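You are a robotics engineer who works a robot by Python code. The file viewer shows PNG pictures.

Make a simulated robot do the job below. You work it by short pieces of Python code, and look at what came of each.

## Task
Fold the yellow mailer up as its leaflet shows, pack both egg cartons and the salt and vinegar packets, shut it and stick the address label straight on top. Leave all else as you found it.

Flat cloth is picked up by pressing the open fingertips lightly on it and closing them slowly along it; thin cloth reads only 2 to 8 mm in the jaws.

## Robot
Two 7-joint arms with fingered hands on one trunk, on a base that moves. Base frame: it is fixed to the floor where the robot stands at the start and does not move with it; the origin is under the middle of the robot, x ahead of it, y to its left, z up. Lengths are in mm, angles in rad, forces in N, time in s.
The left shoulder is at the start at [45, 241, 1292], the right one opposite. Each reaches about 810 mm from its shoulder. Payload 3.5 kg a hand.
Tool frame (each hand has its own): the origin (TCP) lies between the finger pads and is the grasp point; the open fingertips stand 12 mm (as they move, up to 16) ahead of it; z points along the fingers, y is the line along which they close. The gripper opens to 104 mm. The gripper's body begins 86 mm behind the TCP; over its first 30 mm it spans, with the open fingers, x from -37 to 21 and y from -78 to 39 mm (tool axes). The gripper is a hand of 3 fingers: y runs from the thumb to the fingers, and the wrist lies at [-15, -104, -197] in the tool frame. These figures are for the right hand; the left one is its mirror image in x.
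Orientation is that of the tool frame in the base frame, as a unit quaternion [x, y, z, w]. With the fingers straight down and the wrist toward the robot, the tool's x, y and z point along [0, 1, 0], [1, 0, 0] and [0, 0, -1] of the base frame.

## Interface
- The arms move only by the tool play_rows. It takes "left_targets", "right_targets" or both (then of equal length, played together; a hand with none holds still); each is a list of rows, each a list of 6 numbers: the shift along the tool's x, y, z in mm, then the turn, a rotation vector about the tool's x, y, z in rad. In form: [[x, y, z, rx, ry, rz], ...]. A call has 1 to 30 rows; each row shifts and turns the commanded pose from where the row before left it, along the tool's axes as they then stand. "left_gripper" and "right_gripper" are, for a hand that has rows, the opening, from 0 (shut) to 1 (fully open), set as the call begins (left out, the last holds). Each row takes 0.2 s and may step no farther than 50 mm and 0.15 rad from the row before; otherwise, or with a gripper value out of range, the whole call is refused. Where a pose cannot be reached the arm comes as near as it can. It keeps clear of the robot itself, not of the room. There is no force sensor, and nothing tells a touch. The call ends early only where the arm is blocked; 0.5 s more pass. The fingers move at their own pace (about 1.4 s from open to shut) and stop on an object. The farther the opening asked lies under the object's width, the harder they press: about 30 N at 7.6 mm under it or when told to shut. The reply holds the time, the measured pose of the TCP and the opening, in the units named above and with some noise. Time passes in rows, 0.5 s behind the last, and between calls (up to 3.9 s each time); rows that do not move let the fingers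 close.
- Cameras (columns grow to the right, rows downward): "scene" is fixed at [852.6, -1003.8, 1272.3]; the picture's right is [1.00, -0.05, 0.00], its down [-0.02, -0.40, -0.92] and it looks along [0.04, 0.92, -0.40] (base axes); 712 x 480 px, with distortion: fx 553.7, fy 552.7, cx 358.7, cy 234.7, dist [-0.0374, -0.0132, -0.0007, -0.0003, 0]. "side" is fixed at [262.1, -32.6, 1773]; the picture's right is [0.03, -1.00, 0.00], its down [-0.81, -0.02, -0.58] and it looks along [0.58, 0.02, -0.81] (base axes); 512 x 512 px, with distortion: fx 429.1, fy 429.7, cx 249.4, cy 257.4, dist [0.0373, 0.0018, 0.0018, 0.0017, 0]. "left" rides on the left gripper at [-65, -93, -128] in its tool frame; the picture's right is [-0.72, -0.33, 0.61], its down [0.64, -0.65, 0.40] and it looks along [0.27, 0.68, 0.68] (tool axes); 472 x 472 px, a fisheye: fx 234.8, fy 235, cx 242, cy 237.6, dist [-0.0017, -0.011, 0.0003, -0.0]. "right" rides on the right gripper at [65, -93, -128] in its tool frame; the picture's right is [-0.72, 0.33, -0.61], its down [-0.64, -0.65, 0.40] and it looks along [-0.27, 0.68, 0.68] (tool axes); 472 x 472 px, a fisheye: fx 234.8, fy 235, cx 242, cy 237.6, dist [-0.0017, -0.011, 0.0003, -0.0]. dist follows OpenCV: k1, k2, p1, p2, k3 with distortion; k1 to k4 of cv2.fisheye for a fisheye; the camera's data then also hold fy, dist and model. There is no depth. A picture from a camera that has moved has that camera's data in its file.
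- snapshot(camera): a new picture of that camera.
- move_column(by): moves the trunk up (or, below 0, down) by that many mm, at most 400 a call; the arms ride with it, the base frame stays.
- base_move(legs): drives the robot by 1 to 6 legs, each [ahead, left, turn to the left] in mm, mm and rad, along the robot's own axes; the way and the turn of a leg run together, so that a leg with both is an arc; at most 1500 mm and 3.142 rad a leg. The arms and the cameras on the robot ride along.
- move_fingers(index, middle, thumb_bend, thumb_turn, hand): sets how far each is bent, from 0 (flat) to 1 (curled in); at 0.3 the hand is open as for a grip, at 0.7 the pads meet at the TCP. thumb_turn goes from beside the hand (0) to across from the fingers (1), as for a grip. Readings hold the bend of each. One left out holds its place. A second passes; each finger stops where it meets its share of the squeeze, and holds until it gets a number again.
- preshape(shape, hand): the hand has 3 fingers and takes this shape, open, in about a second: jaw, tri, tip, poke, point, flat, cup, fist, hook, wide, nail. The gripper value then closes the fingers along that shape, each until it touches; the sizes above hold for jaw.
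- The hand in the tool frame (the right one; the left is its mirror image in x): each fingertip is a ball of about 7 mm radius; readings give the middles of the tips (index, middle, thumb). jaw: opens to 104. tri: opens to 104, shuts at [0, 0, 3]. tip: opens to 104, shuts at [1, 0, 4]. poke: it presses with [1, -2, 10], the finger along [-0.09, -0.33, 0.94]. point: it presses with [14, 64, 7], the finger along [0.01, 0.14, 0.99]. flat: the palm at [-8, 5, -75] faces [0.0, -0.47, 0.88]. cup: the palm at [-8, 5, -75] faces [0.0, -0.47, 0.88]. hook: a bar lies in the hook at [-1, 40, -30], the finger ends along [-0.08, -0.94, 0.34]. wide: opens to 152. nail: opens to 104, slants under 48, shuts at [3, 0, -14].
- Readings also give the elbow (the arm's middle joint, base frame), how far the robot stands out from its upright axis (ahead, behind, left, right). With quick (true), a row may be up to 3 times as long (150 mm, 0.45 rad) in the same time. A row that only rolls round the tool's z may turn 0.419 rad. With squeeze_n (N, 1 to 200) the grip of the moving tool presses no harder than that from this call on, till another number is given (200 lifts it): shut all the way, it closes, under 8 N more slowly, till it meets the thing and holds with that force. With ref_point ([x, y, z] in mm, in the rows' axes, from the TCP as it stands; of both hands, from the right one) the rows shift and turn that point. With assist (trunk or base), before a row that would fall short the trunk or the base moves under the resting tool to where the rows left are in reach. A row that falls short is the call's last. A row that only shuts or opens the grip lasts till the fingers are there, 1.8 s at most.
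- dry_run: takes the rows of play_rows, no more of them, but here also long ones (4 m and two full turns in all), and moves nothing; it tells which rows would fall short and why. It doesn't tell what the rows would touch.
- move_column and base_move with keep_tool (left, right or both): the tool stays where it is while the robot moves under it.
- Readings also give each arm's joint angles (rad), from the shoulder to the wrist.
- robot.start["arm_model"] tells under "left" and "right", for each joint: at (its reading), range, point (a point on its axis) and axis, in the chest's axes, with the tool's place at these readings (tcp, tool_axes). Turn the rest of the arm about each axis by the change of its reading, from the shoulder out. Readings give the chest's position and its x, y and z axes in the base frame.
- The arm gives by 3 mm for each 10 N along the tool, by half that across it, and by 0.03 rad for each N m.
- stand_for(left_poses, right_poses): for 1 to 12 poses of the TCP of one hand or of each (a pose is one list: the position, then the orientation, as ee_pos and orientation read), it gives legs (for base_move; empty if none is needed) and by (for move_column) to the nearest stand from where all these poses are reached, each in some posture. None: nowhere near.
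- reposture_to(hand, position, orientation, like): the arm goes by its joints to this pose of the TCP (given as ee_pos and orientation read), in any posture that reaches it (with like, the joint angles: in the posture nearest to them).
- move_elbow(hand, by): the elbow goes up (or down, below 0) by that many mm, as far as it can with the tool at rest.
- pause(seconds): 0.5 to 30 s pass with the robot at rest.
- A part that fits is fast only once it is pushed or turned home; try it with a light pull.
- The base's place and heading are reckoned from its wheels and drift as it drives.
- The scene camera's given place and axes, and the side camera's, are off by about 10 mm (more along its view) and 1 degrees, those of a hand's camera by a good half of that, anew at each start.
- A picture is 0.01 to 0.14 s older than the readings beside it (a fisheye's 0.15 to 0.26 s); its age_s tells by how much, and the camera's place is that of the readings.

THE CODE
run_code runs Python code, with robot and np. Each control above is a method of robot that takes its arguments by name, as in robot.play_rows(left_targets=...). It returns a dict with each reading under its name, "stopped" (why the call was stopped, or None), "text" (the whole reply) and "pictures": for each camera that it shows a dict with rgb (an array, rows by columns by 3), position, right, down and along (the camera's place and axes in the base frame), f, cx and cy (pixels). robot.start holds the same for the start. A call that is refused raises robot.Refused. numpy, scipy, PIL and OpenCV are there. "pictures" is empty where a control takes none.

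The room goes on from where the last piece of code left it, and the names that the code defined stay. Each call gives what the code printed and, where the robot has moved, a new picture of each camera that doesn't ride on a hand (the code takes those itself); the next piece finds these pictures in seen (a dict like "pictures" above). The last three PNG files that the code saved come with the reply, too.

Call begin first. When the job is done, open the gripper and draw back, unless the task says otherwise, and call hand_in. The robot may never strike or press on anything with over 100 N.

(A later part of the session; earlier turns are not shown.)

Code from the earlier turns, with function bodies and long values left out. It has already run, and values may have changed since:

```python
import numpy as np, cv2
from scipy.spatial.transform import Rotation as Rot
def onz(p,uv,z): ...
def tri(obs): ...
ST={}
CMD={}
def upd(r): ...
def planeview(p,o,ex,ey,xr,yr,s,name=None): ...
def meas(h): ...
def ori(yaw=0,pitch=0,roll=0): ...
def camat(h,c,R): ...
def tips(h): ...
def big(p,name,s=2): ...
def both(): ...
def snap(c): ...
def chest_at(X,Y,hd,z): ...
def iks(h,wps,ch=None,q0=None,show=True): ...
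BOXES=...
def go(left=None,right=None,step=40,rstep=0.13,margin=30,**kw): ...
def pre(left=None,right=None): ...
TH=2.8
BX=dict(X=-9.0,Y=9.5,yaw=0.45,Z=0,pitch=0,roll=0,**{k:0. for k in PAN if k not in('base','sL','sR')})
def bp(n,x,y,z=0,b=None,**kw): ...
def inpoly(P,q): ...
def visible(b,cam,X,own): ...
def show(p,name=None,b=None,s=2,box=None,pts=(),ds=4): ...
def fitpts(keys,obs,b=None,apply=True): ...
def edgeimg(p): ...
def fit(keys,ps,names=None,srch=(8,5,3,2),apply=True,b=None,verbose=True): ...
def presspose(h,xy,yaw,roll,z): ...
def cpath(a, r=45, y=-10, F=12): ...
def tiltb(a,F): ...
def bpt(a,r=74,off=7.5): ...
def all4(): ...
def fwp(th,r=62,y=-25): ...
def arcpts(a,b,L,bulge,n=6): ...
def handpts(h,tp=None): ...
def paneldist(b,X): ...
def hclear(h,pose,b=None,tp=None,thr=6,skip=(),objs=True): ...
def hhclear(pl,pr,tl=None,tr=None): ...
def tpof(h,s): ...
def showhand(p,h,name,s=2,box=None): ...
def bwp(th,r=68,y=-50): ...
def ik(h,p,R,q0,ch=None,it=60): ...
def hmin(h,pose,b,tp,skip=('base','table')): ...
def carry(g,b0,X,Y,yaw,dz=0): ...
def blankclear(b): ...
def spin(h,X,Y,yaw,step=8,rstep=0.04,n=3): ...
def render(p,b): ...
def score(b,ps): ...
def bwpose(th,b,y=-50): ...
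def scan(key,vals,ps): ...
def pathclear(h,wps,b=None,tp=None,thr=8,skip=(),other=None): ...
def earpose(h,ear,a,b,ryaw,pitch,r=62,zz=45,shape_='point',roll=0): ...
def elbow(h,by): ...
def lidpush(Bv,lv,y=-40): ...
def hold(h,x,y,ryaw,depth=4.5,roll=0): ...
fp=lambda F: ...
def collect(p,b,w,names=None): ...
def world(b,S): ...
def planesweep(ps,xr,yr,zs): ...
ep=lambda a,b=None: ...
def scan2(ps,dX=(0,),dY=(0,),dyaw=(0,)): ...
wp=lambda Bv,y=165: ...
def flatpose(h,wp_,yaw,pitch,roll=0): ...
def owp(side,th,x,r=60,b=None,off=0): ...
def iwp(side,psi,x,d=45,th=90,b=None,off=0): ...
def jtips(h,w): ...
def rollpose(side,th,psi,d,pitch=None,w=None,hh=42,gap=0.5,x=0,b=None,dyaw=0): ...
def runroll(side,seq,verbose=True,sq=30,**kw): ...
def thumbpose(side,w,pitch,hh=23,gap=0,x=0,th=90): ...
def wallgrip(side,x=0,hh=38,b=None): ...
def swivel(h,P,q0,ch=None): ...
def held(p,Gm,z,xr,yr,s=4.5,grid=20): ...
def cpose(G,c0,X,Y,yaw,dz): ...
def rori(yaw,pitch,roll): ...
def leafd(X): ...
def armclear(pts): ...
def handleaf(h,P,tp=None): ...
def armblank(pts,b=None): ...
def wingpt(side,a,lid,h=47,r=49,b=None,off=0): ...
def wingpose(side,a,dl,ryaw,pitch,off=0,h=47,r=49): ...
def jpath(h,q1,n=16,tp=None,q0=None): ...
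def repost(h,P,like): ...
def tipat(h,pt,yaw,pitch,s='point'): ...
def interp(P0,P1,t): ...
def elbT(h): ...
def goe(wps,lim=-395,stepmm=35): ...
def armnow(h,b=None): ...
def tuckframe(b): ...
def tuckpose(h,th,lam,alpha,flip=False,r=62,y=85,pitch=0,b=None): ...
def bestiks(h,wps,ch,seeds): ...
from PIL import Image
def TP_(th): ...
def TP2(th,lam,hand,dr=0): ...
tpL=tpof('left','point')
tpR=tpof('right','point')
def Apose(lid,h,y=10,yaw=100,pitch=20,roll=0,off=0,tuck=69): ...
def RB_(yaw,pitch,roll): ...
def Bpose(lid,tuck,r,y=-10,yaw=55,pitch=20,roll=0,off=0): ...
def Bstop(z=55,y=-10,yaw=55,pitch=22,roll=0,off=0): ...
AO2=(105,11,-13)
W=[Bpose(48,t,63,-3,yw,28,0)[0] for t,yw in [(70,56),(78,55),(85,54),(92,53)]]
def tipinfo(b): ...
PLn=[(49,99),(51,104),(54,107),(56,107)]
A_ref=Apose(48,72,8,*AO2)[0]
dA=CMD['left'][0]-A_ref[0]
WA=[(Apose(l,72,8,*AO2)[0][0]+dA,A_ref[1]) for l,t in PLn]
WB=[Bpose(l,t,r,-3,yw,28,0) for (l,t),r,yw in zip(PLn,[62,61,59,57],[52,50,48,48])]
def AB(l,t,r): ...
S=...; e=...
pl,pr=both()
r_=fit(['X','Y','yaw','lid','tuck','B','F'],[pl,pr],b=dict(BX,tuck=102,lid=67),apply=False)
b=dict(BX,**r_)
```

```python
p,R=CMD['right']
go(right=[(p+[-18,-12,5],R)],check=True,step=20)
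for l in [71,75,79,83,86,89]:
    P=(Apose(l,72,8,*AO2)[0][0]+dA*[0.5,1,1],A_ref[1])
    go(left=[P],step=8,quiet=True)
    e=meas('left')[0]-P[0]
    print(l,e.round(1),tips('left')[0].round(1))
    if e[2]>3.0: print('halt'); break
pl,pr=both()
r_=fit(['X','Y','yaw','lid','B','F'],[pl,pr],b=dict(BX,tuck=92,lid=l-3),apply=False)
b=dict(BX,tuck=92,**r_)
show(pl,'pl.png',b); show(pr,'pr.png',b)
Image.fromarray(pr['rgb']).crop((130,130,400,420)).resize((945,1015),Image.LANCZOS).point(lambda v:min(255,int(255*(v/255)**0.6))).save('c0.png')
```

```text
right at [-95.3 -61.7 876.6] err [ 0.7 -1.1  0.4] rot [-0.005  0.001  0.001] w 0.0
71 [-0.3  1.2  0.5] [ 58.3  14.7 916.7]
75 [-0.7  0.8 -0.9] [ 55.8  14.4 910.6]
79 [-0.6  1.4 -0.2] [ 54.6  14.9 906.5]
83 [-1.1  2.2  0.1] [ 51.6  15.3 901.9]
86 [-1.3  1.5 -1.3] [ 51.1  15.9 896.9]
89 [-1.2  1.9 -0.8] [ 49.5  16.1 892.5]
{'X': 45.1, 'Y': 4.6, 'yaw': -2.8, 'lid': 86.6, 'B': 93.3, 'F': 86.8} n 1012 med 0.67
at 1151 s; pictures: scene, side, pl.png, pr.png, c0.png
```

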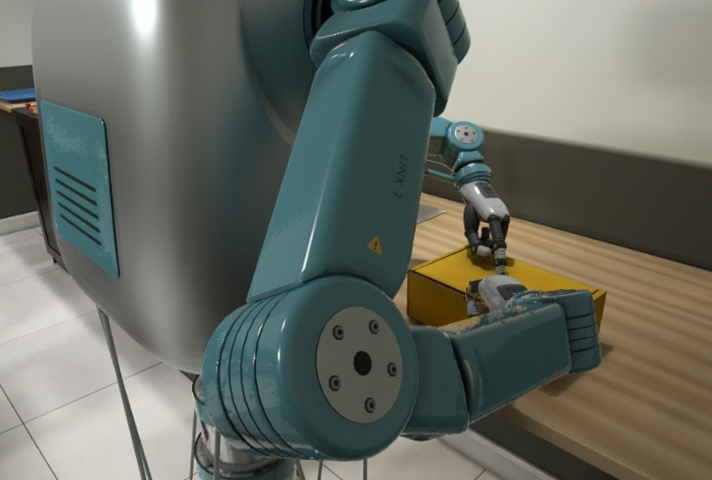

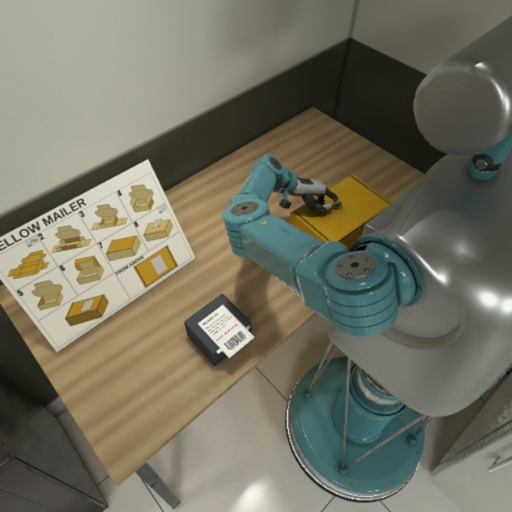

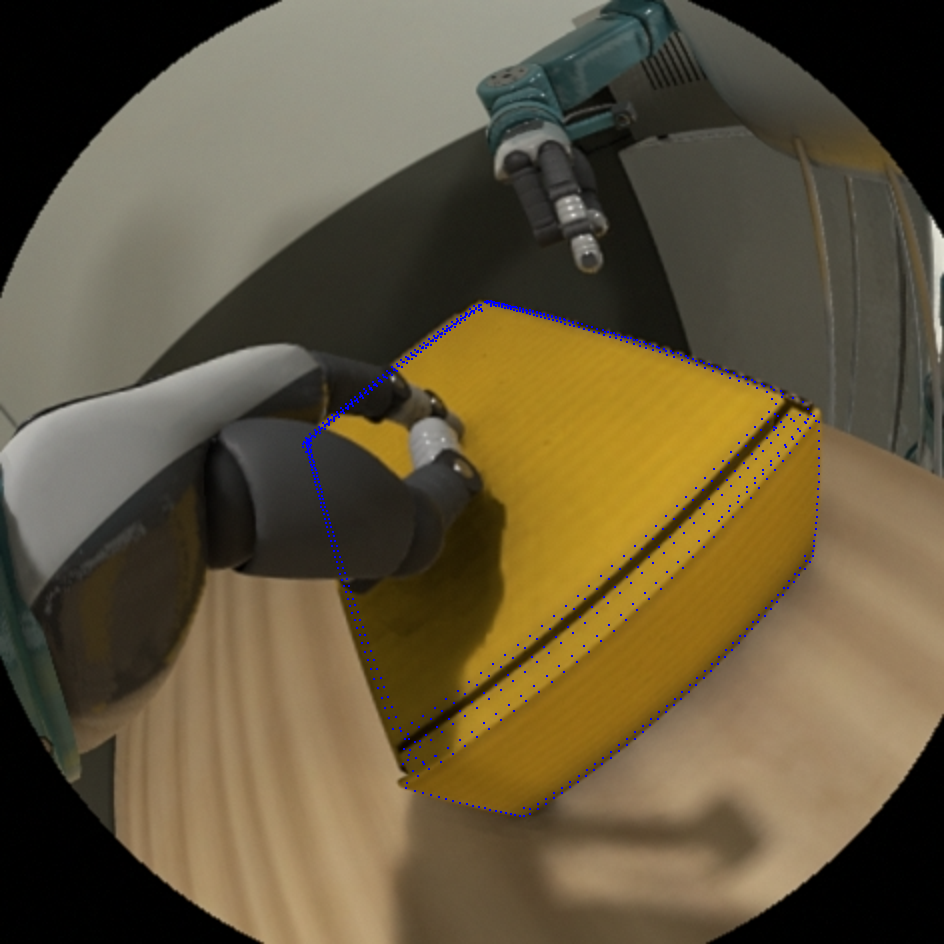

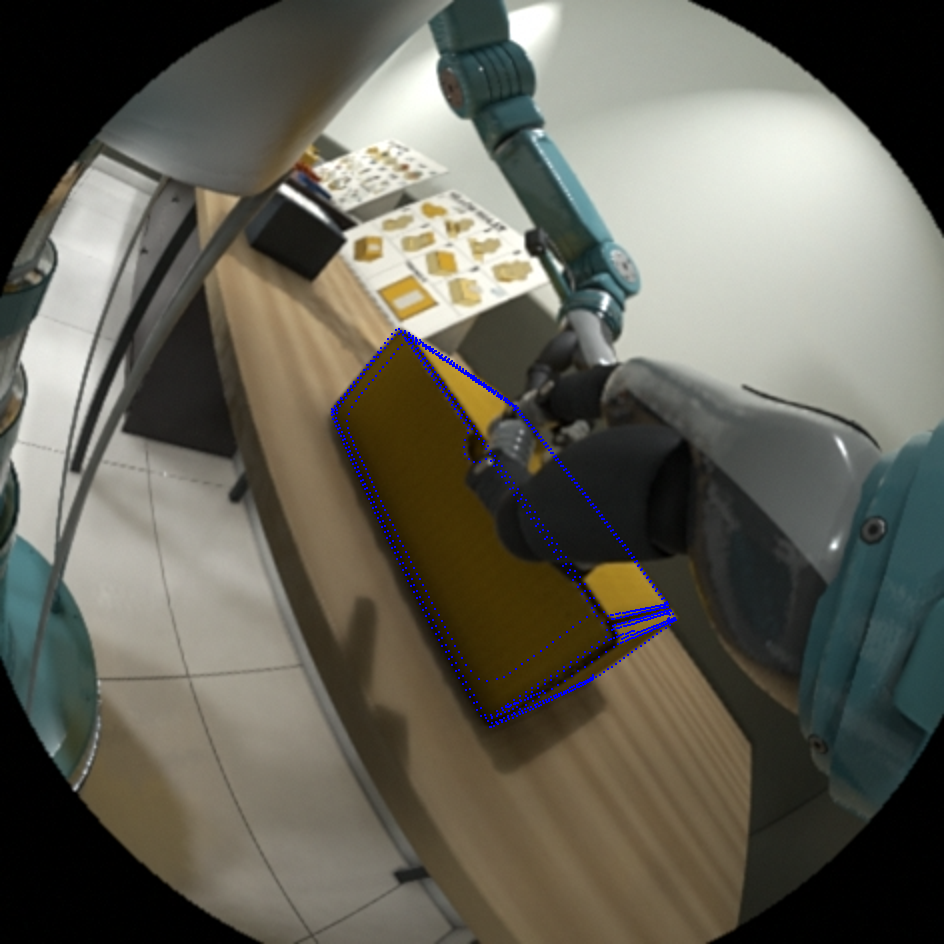

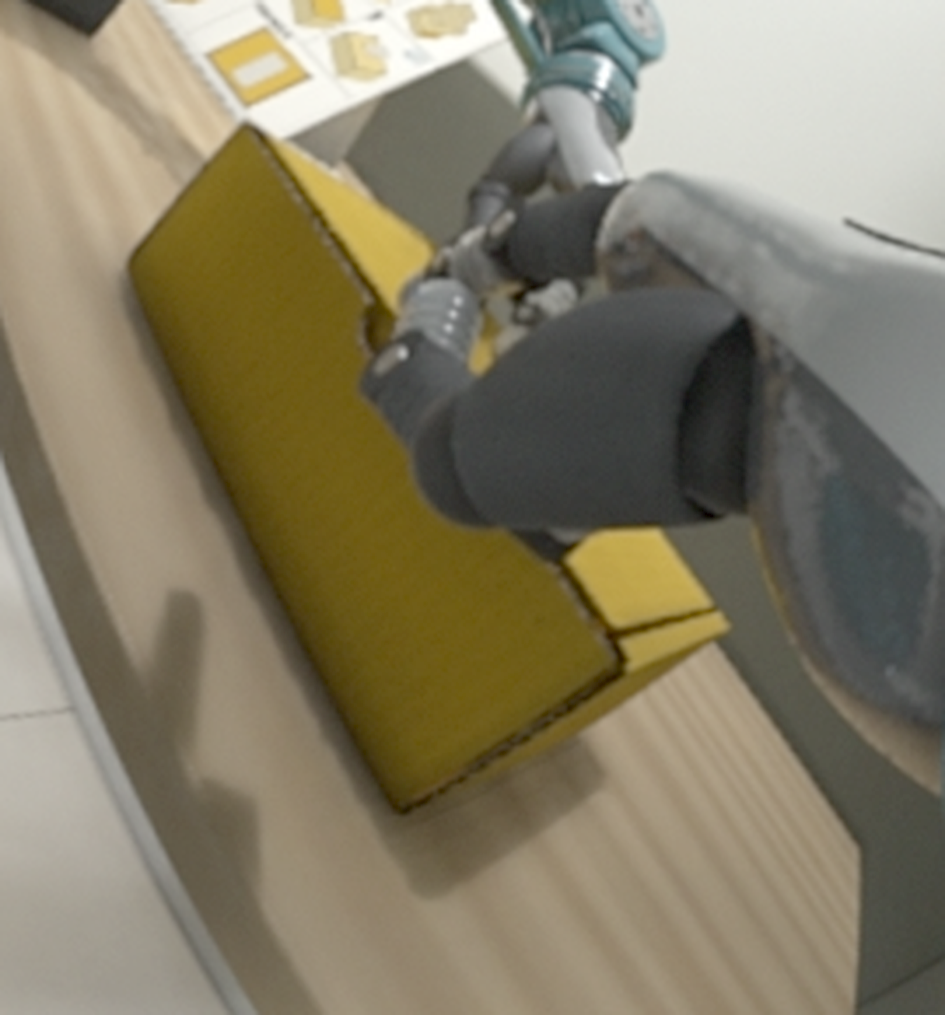

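```python
p,R=CMD['left']
go(left=[(p+[0,0,-1.5],R)],step=8)
upd(robot.pause(seconds=15))
pl0,pr0=both()
go(left=[(p+[0,0,6],R)],step=3)
go(left=[(p+[0,5,45],R)],step=15)
upd(robot.pause(seconds=3))
pl,pr=both()
BX.update(tuck=91)
r0=fit(['X','Y','yaw','lid','B','F'],[pl0,pr0],b=dict(BX,lid=88,B=92),apply=False)
r_=fit(['X','Y','yaw','lid','B','F'],[pl,pr],b=dict(BX,lid=88,B=91),apply=False)
b=dict(BX,**r_)
show(pl,'pl.png',b)
def enh(p,box,name,s=3.5,g=0.6):
    im=Image.fromarray(p['rgb']).crop(box); im=im.resize((int(im.width*s),int(im.height*s)),Image.LANCZOS).point(lambda v:min(255,int(255*(v/255)**g))); 
    if name: im.save(name)
    return im
enh(pr0,(130,130,400,420),'c0.png'); enh(pr,(130,130,400,420),'c1.png')
```

```text
left at [ 79.7  69.1 876.5] err [-0.3 -0.  -1.1] rot [-0.005  0.001 -0.002] w 0.0
left at [ 78.9  69.9 883.9] err [-1.2  0.8 -1.2] rot [-0.001 -0.004 -0.003] w 0.2
left at [ 78.8  76.4 923.6] err [-1.3  2.3 -0.5] rot [-0.001 -0.004 -0.003] w 0.2
{'X': 45.5, 'Y': 4.9, 'yaw': -2.6, 'lid': 88.6, 'B': 92.9, 'F': 89.9} n 1021 med 0.66
{'X': 45.3, 'Y': 5.5, 'yaw': -2.7, 'lid': 87.1, 'B': 94.1, 'F': 88.1} n 1040 med 0.74
at 1173 s; pictures: scene, side, pl.png, c0.png, c1.png
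```

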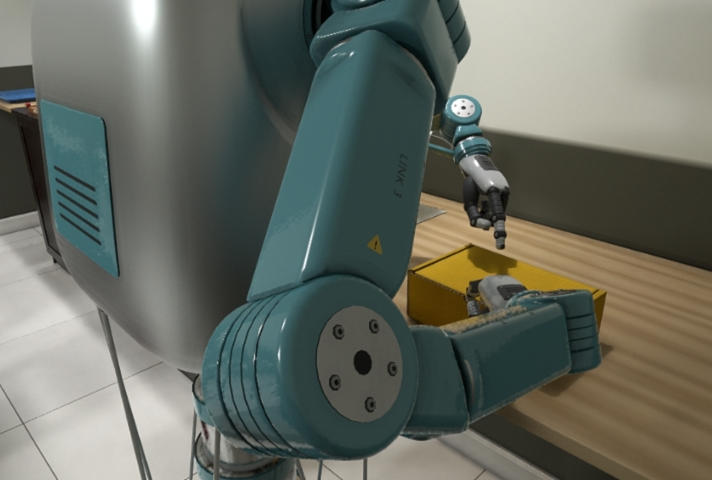

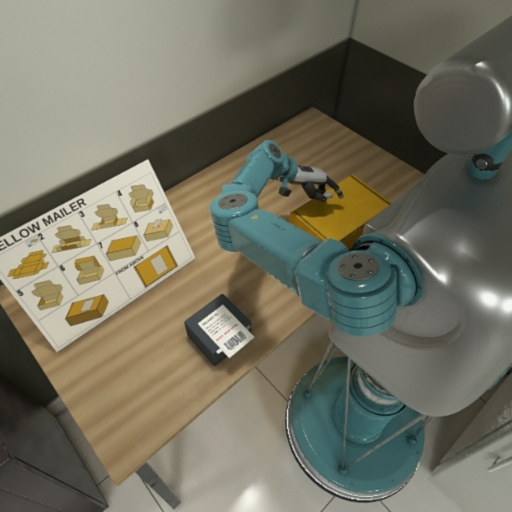

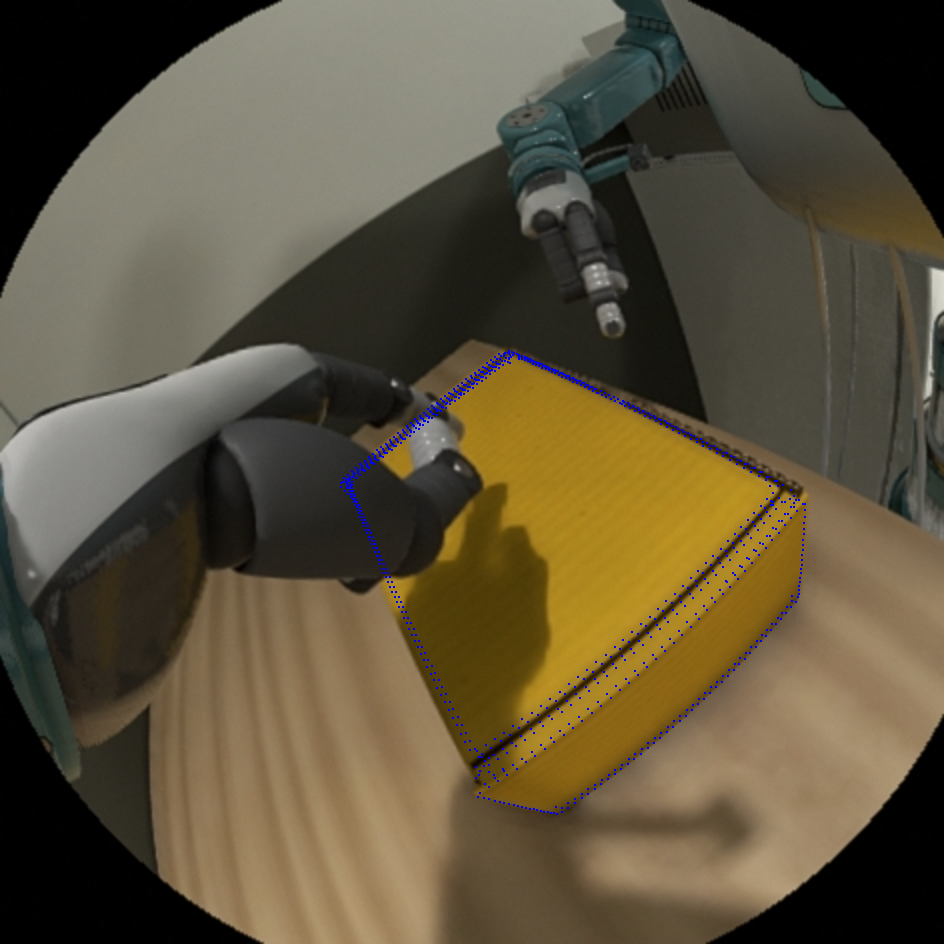

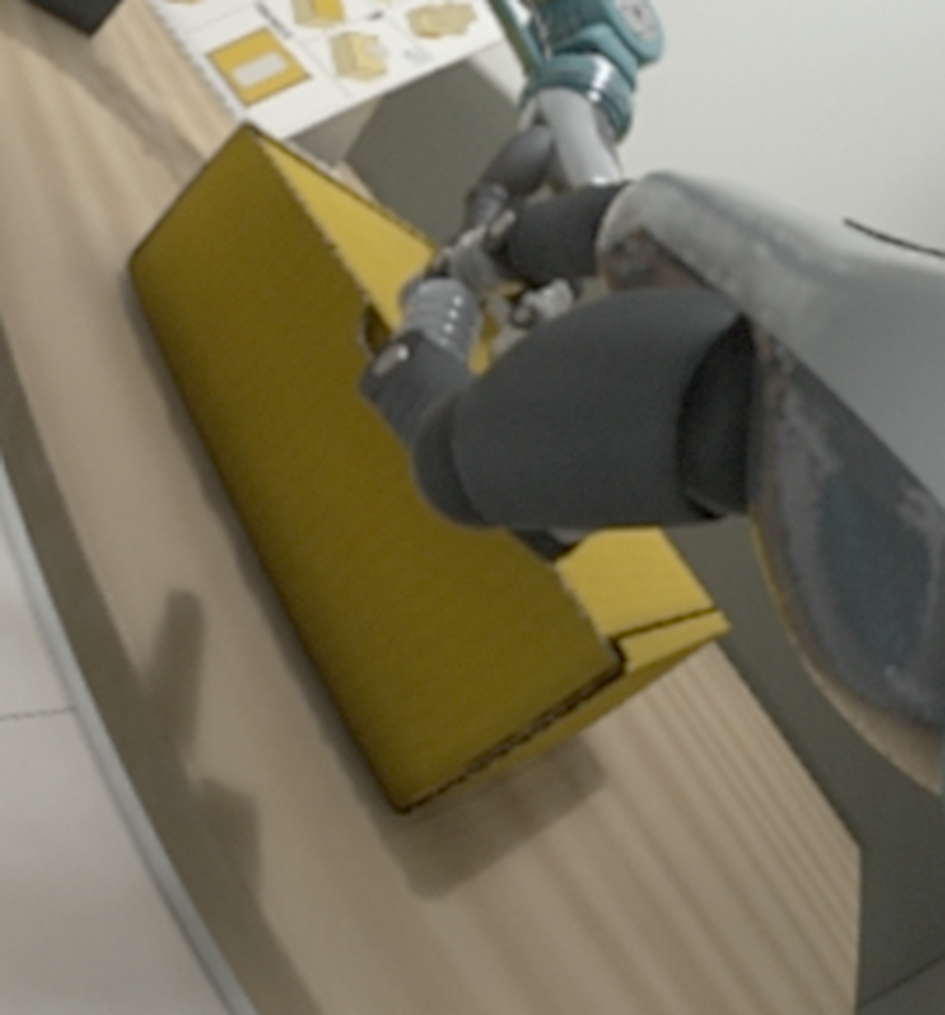

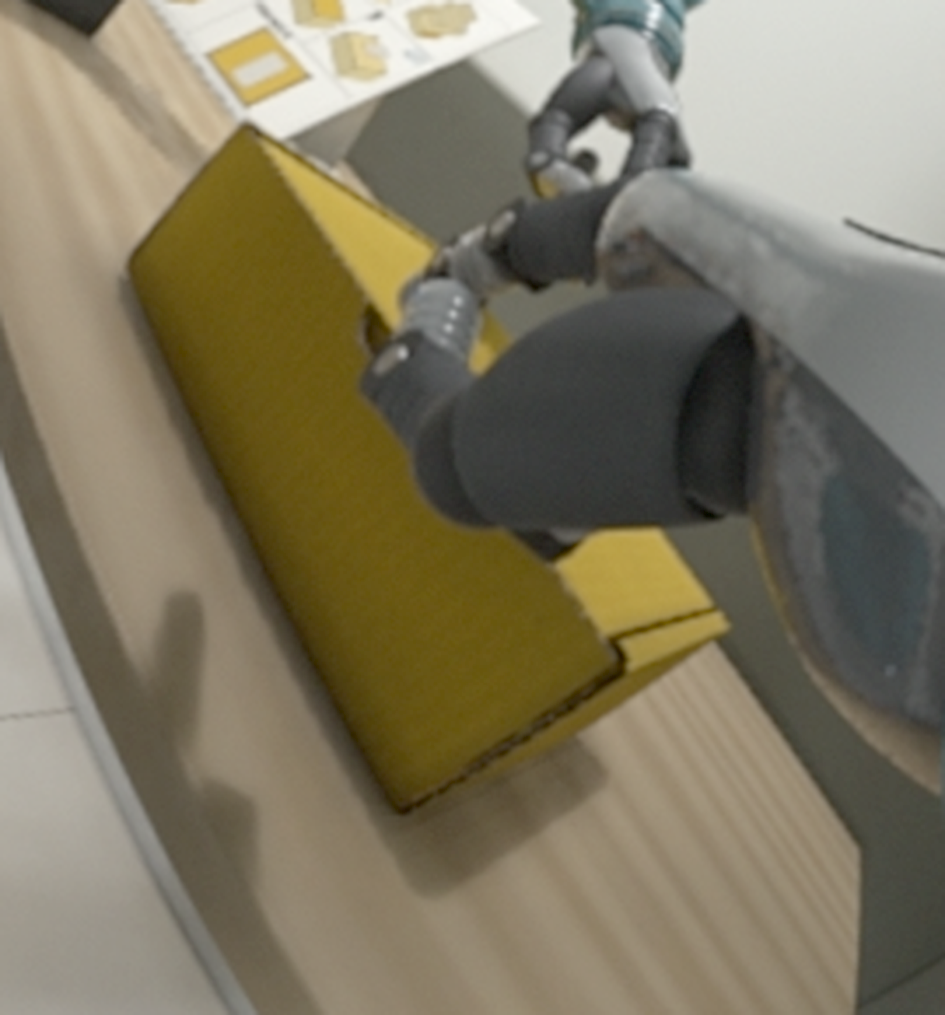

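```python
BX.update(X=45.4,Y=5.0,yaw=-2.6,lid=89,B=92,F=88.5,tuck=91)
print(BOXES['printer'],BOXES['label'])
V1=camat('left',np.array([-15,480,1050.]),ori(-90,0))
V2=camat('left',np.array([60,400,1050.]),ori(-90,0))
V3=camat('left',np.array([-60,570,1050.]),ori(-70,0))
print(V1[0],V2[0],V3[0])
Lw=[(np.array([90,200,940.]),ori(-95,5)),V2]
pathclear('left',Lw+[V1,V3],tp=tpL,thr=40); pre(left=Lw+[V1,V3])
```

```text
((-45, 410, 800), (95, 545, 885)) ((-85, 432, 845), (-40, 525, 888))
[ 50. 387. 922.] [125. 307. 922.] [ 32.888 504.84  922.   ]
left path: [('index_tip~printer', 30.0)] other hand (119, 'index_tip', 'index_tip')
left ((152.33764349822695, 'printer'), np.float64(5.577978646121593e-13), array([-212.,  721., 1244.]), array([ 1.5 ,  1.46, -1.9 ,  1.99,  1.95, -0.68, -1.03]))
every row is in reach
at 1173 s; pictures: scene, side
```

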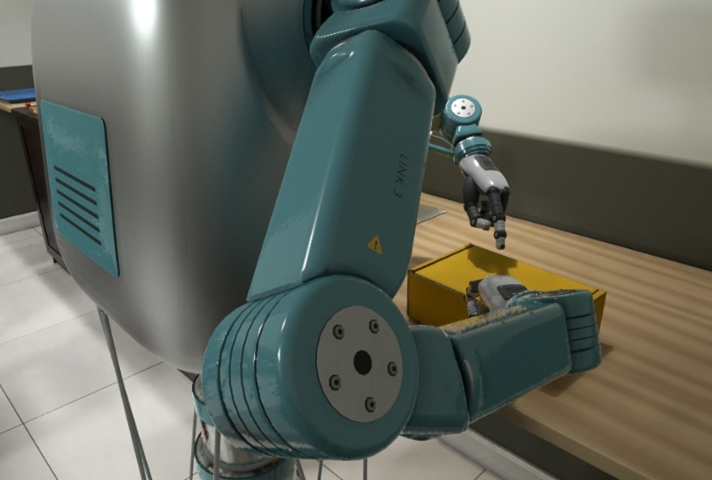

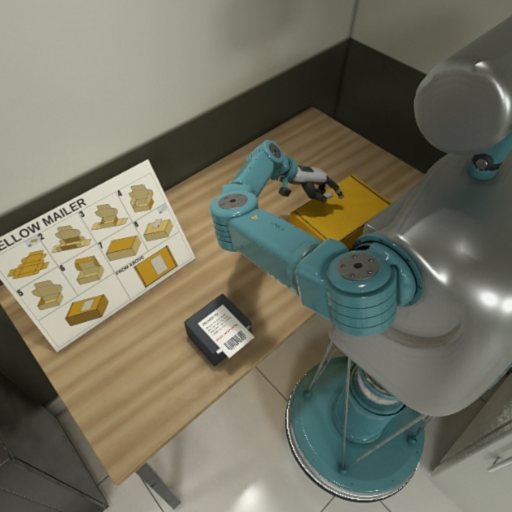

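```python
LV=[]
go(left=Lw,check=True); upd(robot.pause(seconds=0.5)); LV.append(snap('left'))
go(left=[V1],check=True); upd(robot.pause(seconds=0.5)); LV.append(snap('left'))
go(left=[V3],check=True); upd(robot.pause(seconds=0.5)); LV.append(snap('left'))
for i,p in enumerate(LV): big(p,'v%d.png'%i)
```

```text
left at [124.1 309.  920.3] err [-0.9  2.  -1.7] rot [-0.001  0.003 -0.001] w 0.2
left at [ 48.3 388.1 920.2] err [-1.7  1.1 -1.8] rot [-0.001 -0.004 -0.003] w 0.2
left at [ 32.7 506.6 920.8] err [-0.2  1.8 -1.2] rot [-0.002  0.    -0.001] w 0.2
at 1179 s; pictures: scene, side, v0.png, v1.png, v2.png
```

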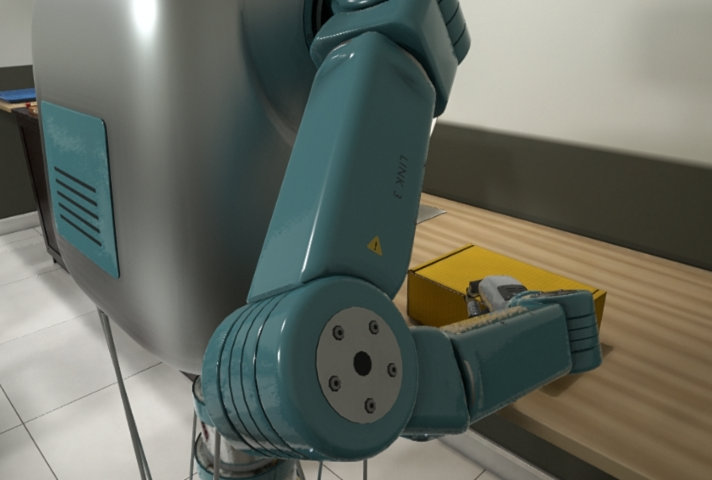

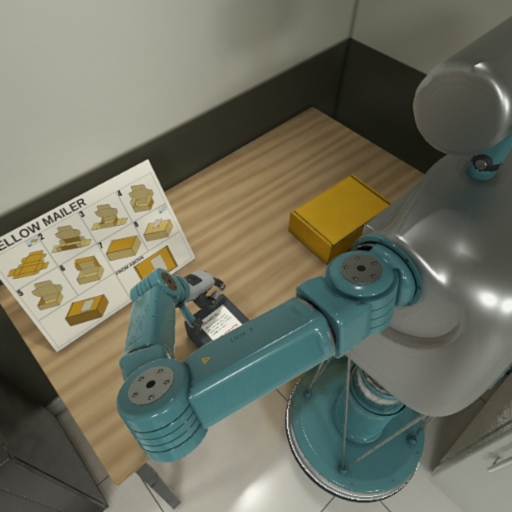

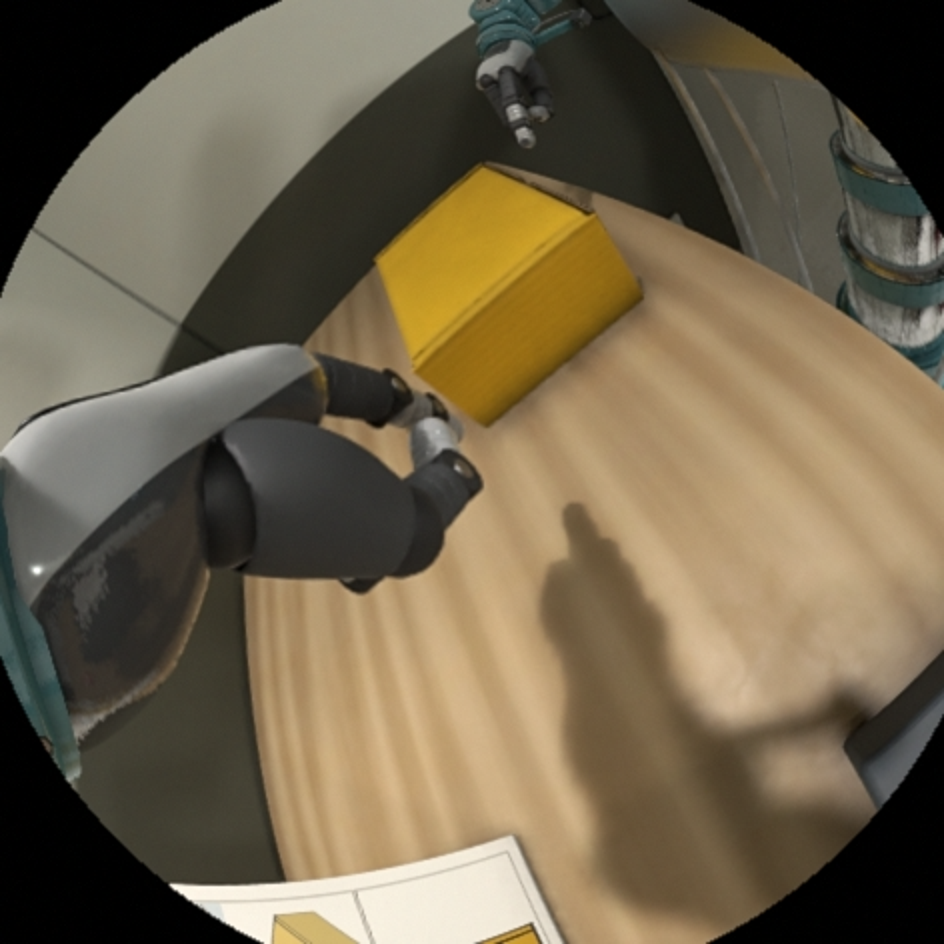

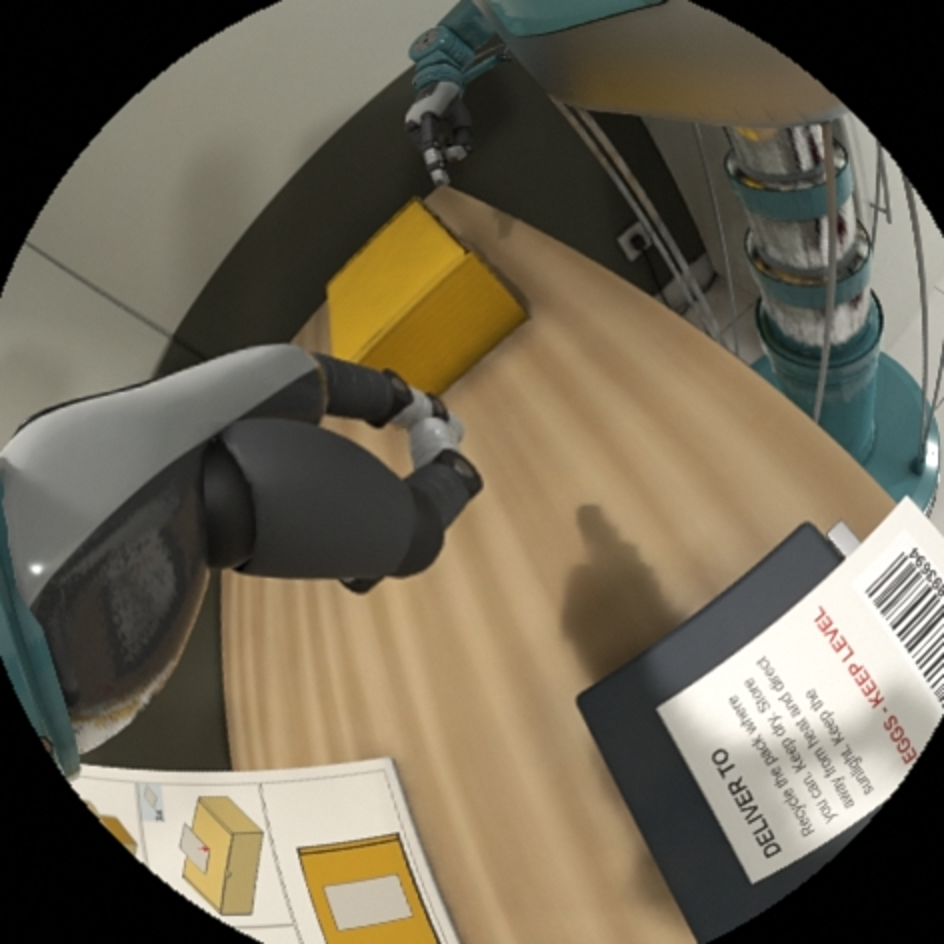

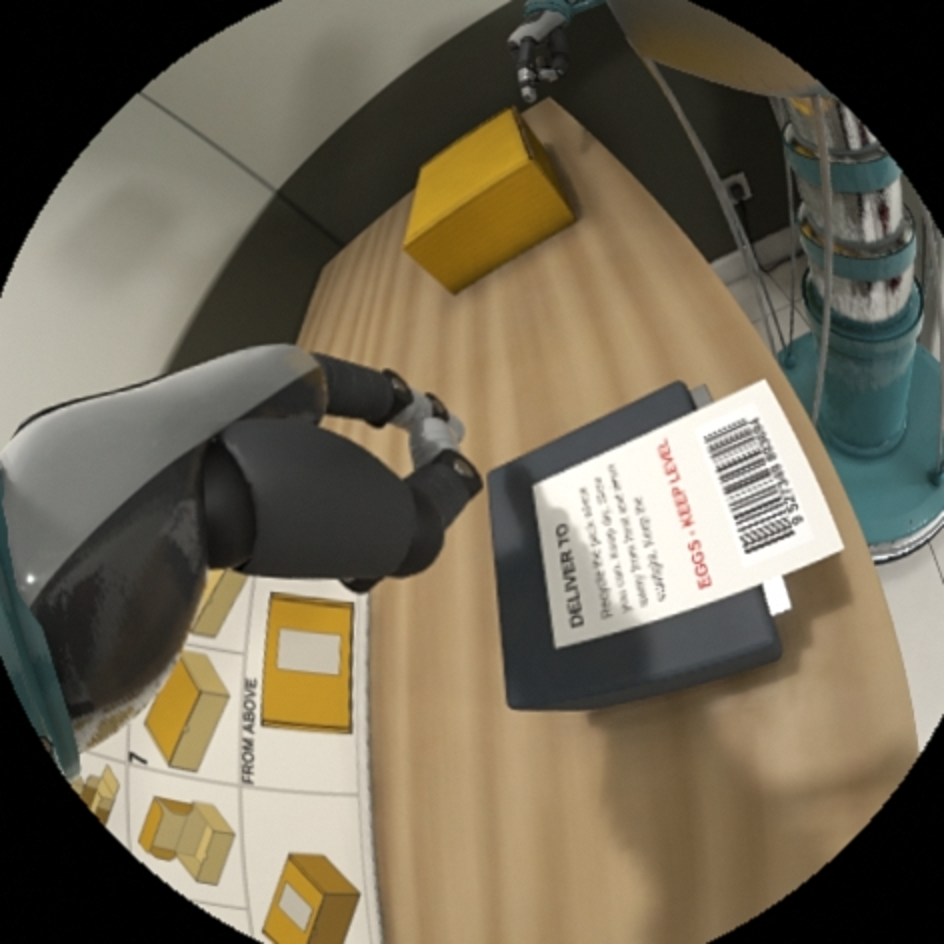

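```python
def uv2(u,v): return np.array([(u+0.5)/2-0.5,(v+0.5)/2-0.5])
for nm,a,b_ in [('far-right',(657,708),(532,484)),('far-left',(752,883),(556,648)),('near-right',(906,496),(766,380)),('disp far-right',(577,694),(488,470)),('disp near-right',(806,521),(682,380)),('plate',(842,522),(705,385))]:
    print(nm,tri([(LV[1],uv2(*a)),(LV[2],uv2(*b_))]))
for z in [868,872,876]:
    print(z,[onz(LV[2],uv2(*u),z).round(1) for u in [(532,484),(556,648),(766,380),(843,548),(507,707),(781,652),(775,615)]])
o=np.array([233,391,800.]); ey_=np.array([390,385,1060.])-o; ey_/=np.linalg.norm(ey_); ex_=np.array([0,-1,0.])
try:
    planeview(LV[2],o,ex_,ey_,(-330,20),(-10,220),3,'leaf2.png'); planeview(LV[1],o,ex_,ey_,(-200,20),(-10,220),4,'leaf1.png')
except Exception as e: print(e)
```

```text
far-right (array([ 28.299, 454.495, 875.363]), [0.1, 0.1])
far-left (array([ 27.793, 531.012, 874.079]), [0.3, 0.3])
near-right (array([-86.352, 453.173, 872.827]), [0.1, 0.1])
disp far-right (array([ 54.282, 432.959, 871.95 ]), [0.1, 0.1])
disp near-right (array([-52.409, 431.796, 869.297]), [0.3, 0.3])
plate (array([-61.228, 442.489, 873.041]), [0.1, 0.1])
868 [array([[ 32.1, 449.3, 868. ]]), array([[ 30.6, 529.5, 868. ]]), array([[-87.2, 449.8, 868. ]]), array([[-87.5, 527.9, 868. ]]), array([[ 57. , 550.9, 868. ]]), array([[-55.3, 554.4, 868. ]]), array([[-56.4, 541.2, 868. ]])]
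872 [array([[ 30. , 452.1, 872. ]]), array([[ 28.6, 530.5, 872. ]]), array([[-86.6, 452.6, 872. ]]), array([[-86.9, 528.8, 872. ]]), array([[ 54.3, 551.3, 872. ]]), array([[-55.4, 554.7, 872. ]]), array([[-56.4, 541.8, 872. ]])]
876 [array([[ 27.8, 454.9, 876. ]]), array([[ 26.5, 531.4, 876. ]]), array([[-85.9, 455.4, 876. ]]), array([[-86.2, 529.8, 876. ]]), array([[ 51.6, 551.7, 876. ]]), array([[-55.5, 555.1, 876. ]]), array([[-56.5, 542.5, 876. ]])]
at 1179 s; pictures: leaf2.png, leaf1.png
```

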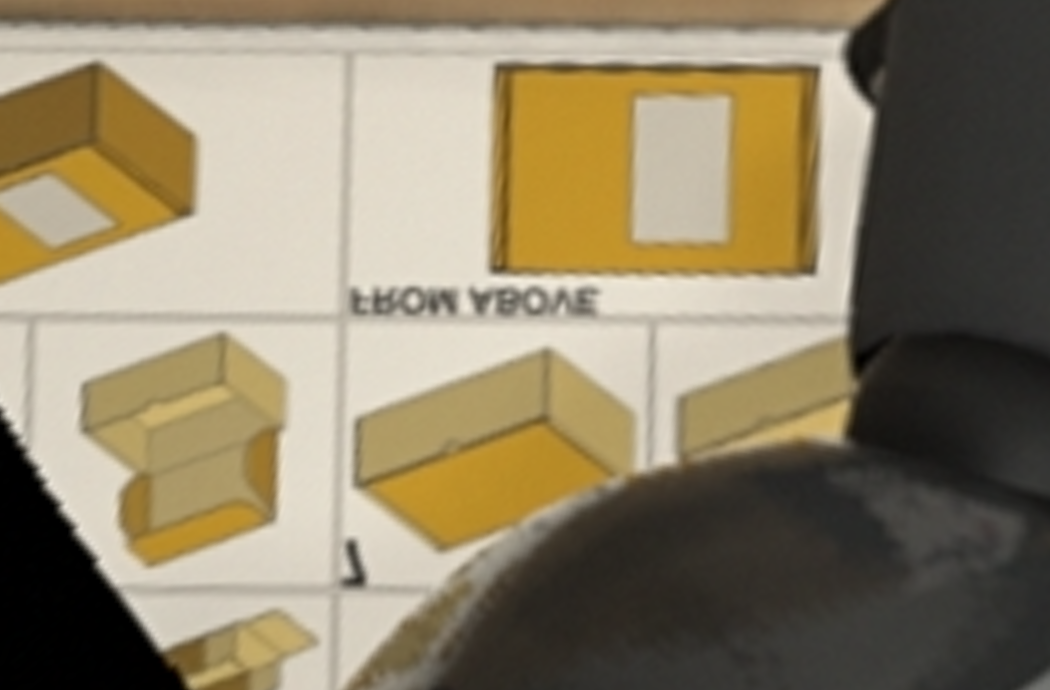

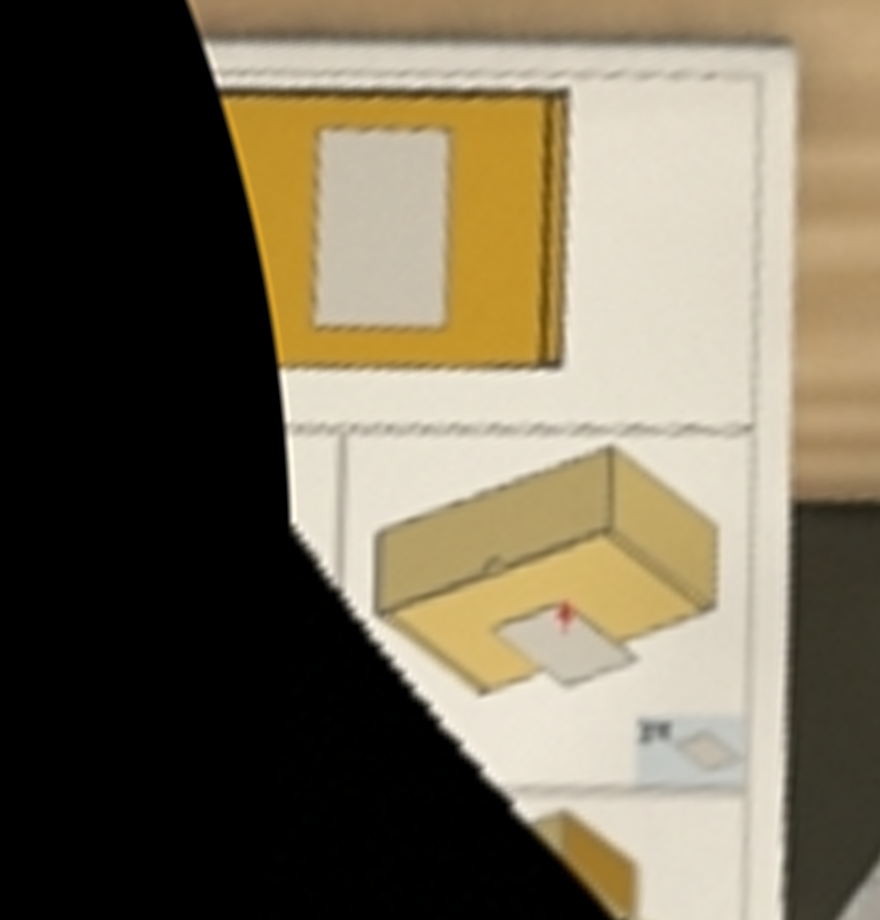

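```python
print(BOXES)
LAB=dict(near=-86.4,far=28.2,yc=492.0,z=874.0,yaw=0.5)
def lpose(pt,yaw,beta):  # pinch centre at pt, tool z along yaw, pitched down by beta, fingers on top
    R=ori(yaw,90-beta)
    return (np.array(pt,float)-R.apply([0,0,4.0]),R)
print(lpose((0,0,0),0,0)[1].as_matrix().round(2))
Ppick=lpose((-74,491.5,874),0.5,0)
for beta in [15,18,21]:
    far=bp('lid',163+77.5-57.3,-19.5,-TH); 
    d=Rot.from_euler('z',BX['yaw'],degrees=True).apply([-np.cos(np.radians(beta)),0,np.sin(np.radians(beta))])
    Pp=lpose(far+d*102.3,BX['yaw'],beta)
    print(beta,far.round(1),Pp[0].round(1),hclear('right',Pp,BX,jtips('right',0.5),30),'| open 12:',hclear('right',Pp,BX,jtips('right',12),12))
sd_=[ST['right_joint angles'],[-0.5,0.3,0.2,1.6,0,0.5,0],[-0.3,0.2,0,1.2,0,0.8,0]]
for st,P in [((-345,230,1264),Pp),((-345,260,1264),Pp),((-345,260,1230),Pp),((-345,760,1264),Ppick),((-400,760,1264),Ppick),((-400,760,1200),Ppick),((-450,760,1200),Ppick)]:
    for s0 in sd_:
        r=iks('right',[P],ch=chest_at(st[0],st[1],0,st[2]),q0=np.array(s0,float),show=False)[0]
        print(st,round(r[1]),r[0].round(2),'elb',r[2][3].round(),'wr',r[2][5].round(),armclear(r[2]))
```

```text
{'microwave': ((-1200, -600, 0), (-632, -90, 1140)), 'fridge': ((-1300, -600, 0), (-606, 60, 852)), 'wallR': ((-2000, -900, 0), (2000, -522, 3000)), 'wallB': ((555, -900, 0), (900, 3000, 3000)), 'table': ((-110, -383, 765), (522, 835, 800)), 'printer': ((-45, 410, 800), (95, 545, 885)), 'leaflet': ((245, 365, 800), (420, 830, 1050)), 'label': ((-85, 432, 845), (-40, 525, 888))}
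[[ 0.  0.  1.]
 [ 1.  0.  0.]
 [ 0.  1. -0.]]
15 [100.3 -17.  886.4] [ -2.3 -12.4 913.9] thumb~F:-0 thumb~lid:2 thumb~tuck:2 thumb_d~lid:6 thumb_tip~lid:13 thumb_d~tuck:17 thumb_d~F:18 index_tip~lid:28 middle_tip~lid:28 | open 12: thumb~F:-3 thumb~lid:-3 thumb~tuck:-0 thumb_d~lid:1 thumb_tip~lid:7
18 [100.3 -17.  886.4] [ -0.7 -12.4 919.2] thumb~F:7 thumb~lid:8 thumb~tuck:9 thumb_d~lid:12 thumb_tip~lid:18 thumb_d~tuck:22 thumb_d~F:22 | open 12: thumb~F:3 thumb~lid:4 thumb~tuck:6 thumb_d~lid:7
21 [100.3 -17.  886.4] [  1.2 -12.5 924.5] thumb~F:14 thumb~lid:15 thumb~tuck:16 thumb_d~lid:18 thumb_tip~lid:24 thumb_d~F:27 thumb_d~tuck:27 | open 12: thumb~F:10 thumb~lid:11
(-345, 230, 1264) 0 [-0.57 -0.38  0.34  1.95  2.44 -0.75 -2.54] elb [-448.   93. 1019.] wr [-221.  -18.  898.] (88.90584037789276, 'table')
(-345, 230, 1264) 0 [-0.64  0.1  -0.05  1.95  0.27  0.63 -0.22] elb [-474.  -39. 1015.] wr [-221.  -18.  898.] (88.90353471006073, 'table')
(-345, 230, 1264) 0 [-0.64  0.11 -0.06  1.95  0.29  0.63 -0.24] elb [-473.  -42. 1016.] wr [-221.  -18.  898.] (88.9035347100607, 'table')
(-345, 260, 1264) 0 [-0.53 -0.35  0.43  1.94  2.4  -0.77 -2.43] elb [-441.  113. 1011.] wr [-221.  -18.  898.] (88.90353471006074, 'table')
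(-345, 260, 1264) 0 [-0.64  0.12  0.03  1.94  0.22  0.62 -0.1 ] elb [-474.  -18. 1017.] wr [-221.  -18.  898.] (88.90353471006097, 'table')
(-345, 260, 1264) 0 [-0.64  0.13  0.02  1.94  0.24  0.62 -0.12] elb [-474.  -21. 1017.] wr [-221.  -18.  898.] (88.9035347100607, 'table')
(-345, 260, 1230) 0 [-0.59 -0.34  0.38  2.09  2.37 -0.66 -2.37] elb [-455.  110.  984.] wr [-221.  -18.  898.] (88.90353471006055, 'table')
(-345, 260, 1230) 0 [-0.68  0.1   0.06  2.08  0.21  0.52 -0.09] elb [-485.  -14.  990.] wr [-221.  -18.  898.] (88.9035347100609, 'table')
(-345, 260, 1230) 0 [-0.68  0.12  0.05  2.08  0.23  0.52 -0.11] elb [-485.  -17.  990.] wr [-221.  -18.  898.] (88.90353471006082, 'table')
(-345, 760, 1264) 0 [-0.3  -0.38  0.8   1.31  2.5  -1.64 -2.56] elb [-386.  612.  987.] wr [-275.  475.  770.] (83.21197159824914, 'table')
(-345, 760, 1264) 0 [-0.51  0.15 -0.05  1.31  0.15  1.49 -0.01] elb [-439.  476.  996.] wr [-275.  475.  770.] (83.21197159824914, 'table')
(-345, 760, 1264) 0 [-0.5   0.16 -0.07  1.31  0.17  1.49 -0.02] elb [-439.  473.  997.] wr [-275.  475.  770.] (83.21197159824905, 'table')
(-400, 760, 1264) 0 [-0.17 -0.37  0.81  1.27  2.43 -1.57 -2.57] elb [-406.  609.  977.] wr [-275.  475.  770.] (83.21197159824905, 'table')
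(-400, 760, 1264) 0 [-0.38  0.16 -0.07  1.27  0.16  1.4  -0.01] elb [-458.  475.  981.] wr [-275.  475.  770.] (83.2119715982492, 'table')
(-400, 760, 1264) 0 [-0.38  0.16 -0.08  1.27  0.18  1.4  -0.02] elb [-458.  472.  981.] wr [-275.  475.  770.] (83.21197159824914, 'table')
(-400, 760, 1200) 0 [-0.37 -0.38  0.6   1.64  2.55 -1.32 -2.53] elb [-455.  617.  929.] wr [-275.  474.  770.] (83.19807080718692, 'table')
(-400, 760, 1200) 0 [-0.53  0.18 -0.04  1.63  0.19  1.19 -0.04] elb [-499.  466.  937.] wr [-275.  475.  770.] (83.21197159824918, 'table')
(-400, 760, 1200) 0 [-0.53  0.19 -0.05  1.63  0.21  1.19 -0.06] elb [-499.  463.  937.] wr [-275.  475.  770.] (83.21197159824919, 'table')
(-450, 760, 1200) 0 [-0.23 -0.37  0.62  1.57  2.48 -1.26 -2.53] elb [-467.  614.  917.] wr [-275.  475.  770.] (83.21197159824914, 'table')
(-450, 760, 1200) 0 [-0.39  0.18 -0.05  1.57  0.2   1.11 -0.04] elb [-511.  467.  919.] wr [-275.  475.  770.] (83.21197159824915, 'table')
(-450, 760, 1200) 0 [-0.39  0.19 -0.06  1.57  0.21  1.11 -0.05] elb [-511.  464.  920.] wr [-275.  475.  770.] (83.21197159824919, 'table')
at 1179 s; pictures: none, as the robot has not moved
```

```python
ps=snap('side')
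for uv in [(178,503),(143,466),(160,487)]:
    print(uv,onz(ps,np.array(uv,float),0).round(), onz(ps,np.array(uv,float),30).round())
print(ST['stands out'],ST['trunk travel left (down, up)'])
print('cabinet',[onz(ps,np.array(uv,float),z).round() for uv,z in [((105,505),0),((45,400),0),((57,397),0)]])
big(ps,'side.png')
Vobs=(np.array([20,640,950.]),ori(-80,5))
pre(left=[Vobs])
```

```text
(178, 503) [[-70. 797.   0.]] [[-76. 796.  30.]]
(143, 466) [[115. 825.   0.]] [[107. 824.  30.]]
(160, 487) [[ 15. 817.   0.]] [[  8. 816.  30.]]
[390.0, 240.0, 601.0, 447.0] [-357.0, 397.0]
cabinet [array([[100., 994.,   0.]]), array([[592., 989.,  -0.]]), array([[571., 947.,   0.]])]
left ((166.32911849463494, 'printer'), np.float64(5.565291277482273e-13), array([-240.,  725., 1249.]), array([ 1.47,  1.56, -1.79,  1.53,  2.39, -1.18, -1.76]))
every row is in reach
at 1179 s; pictures: scene, side, side.png
```

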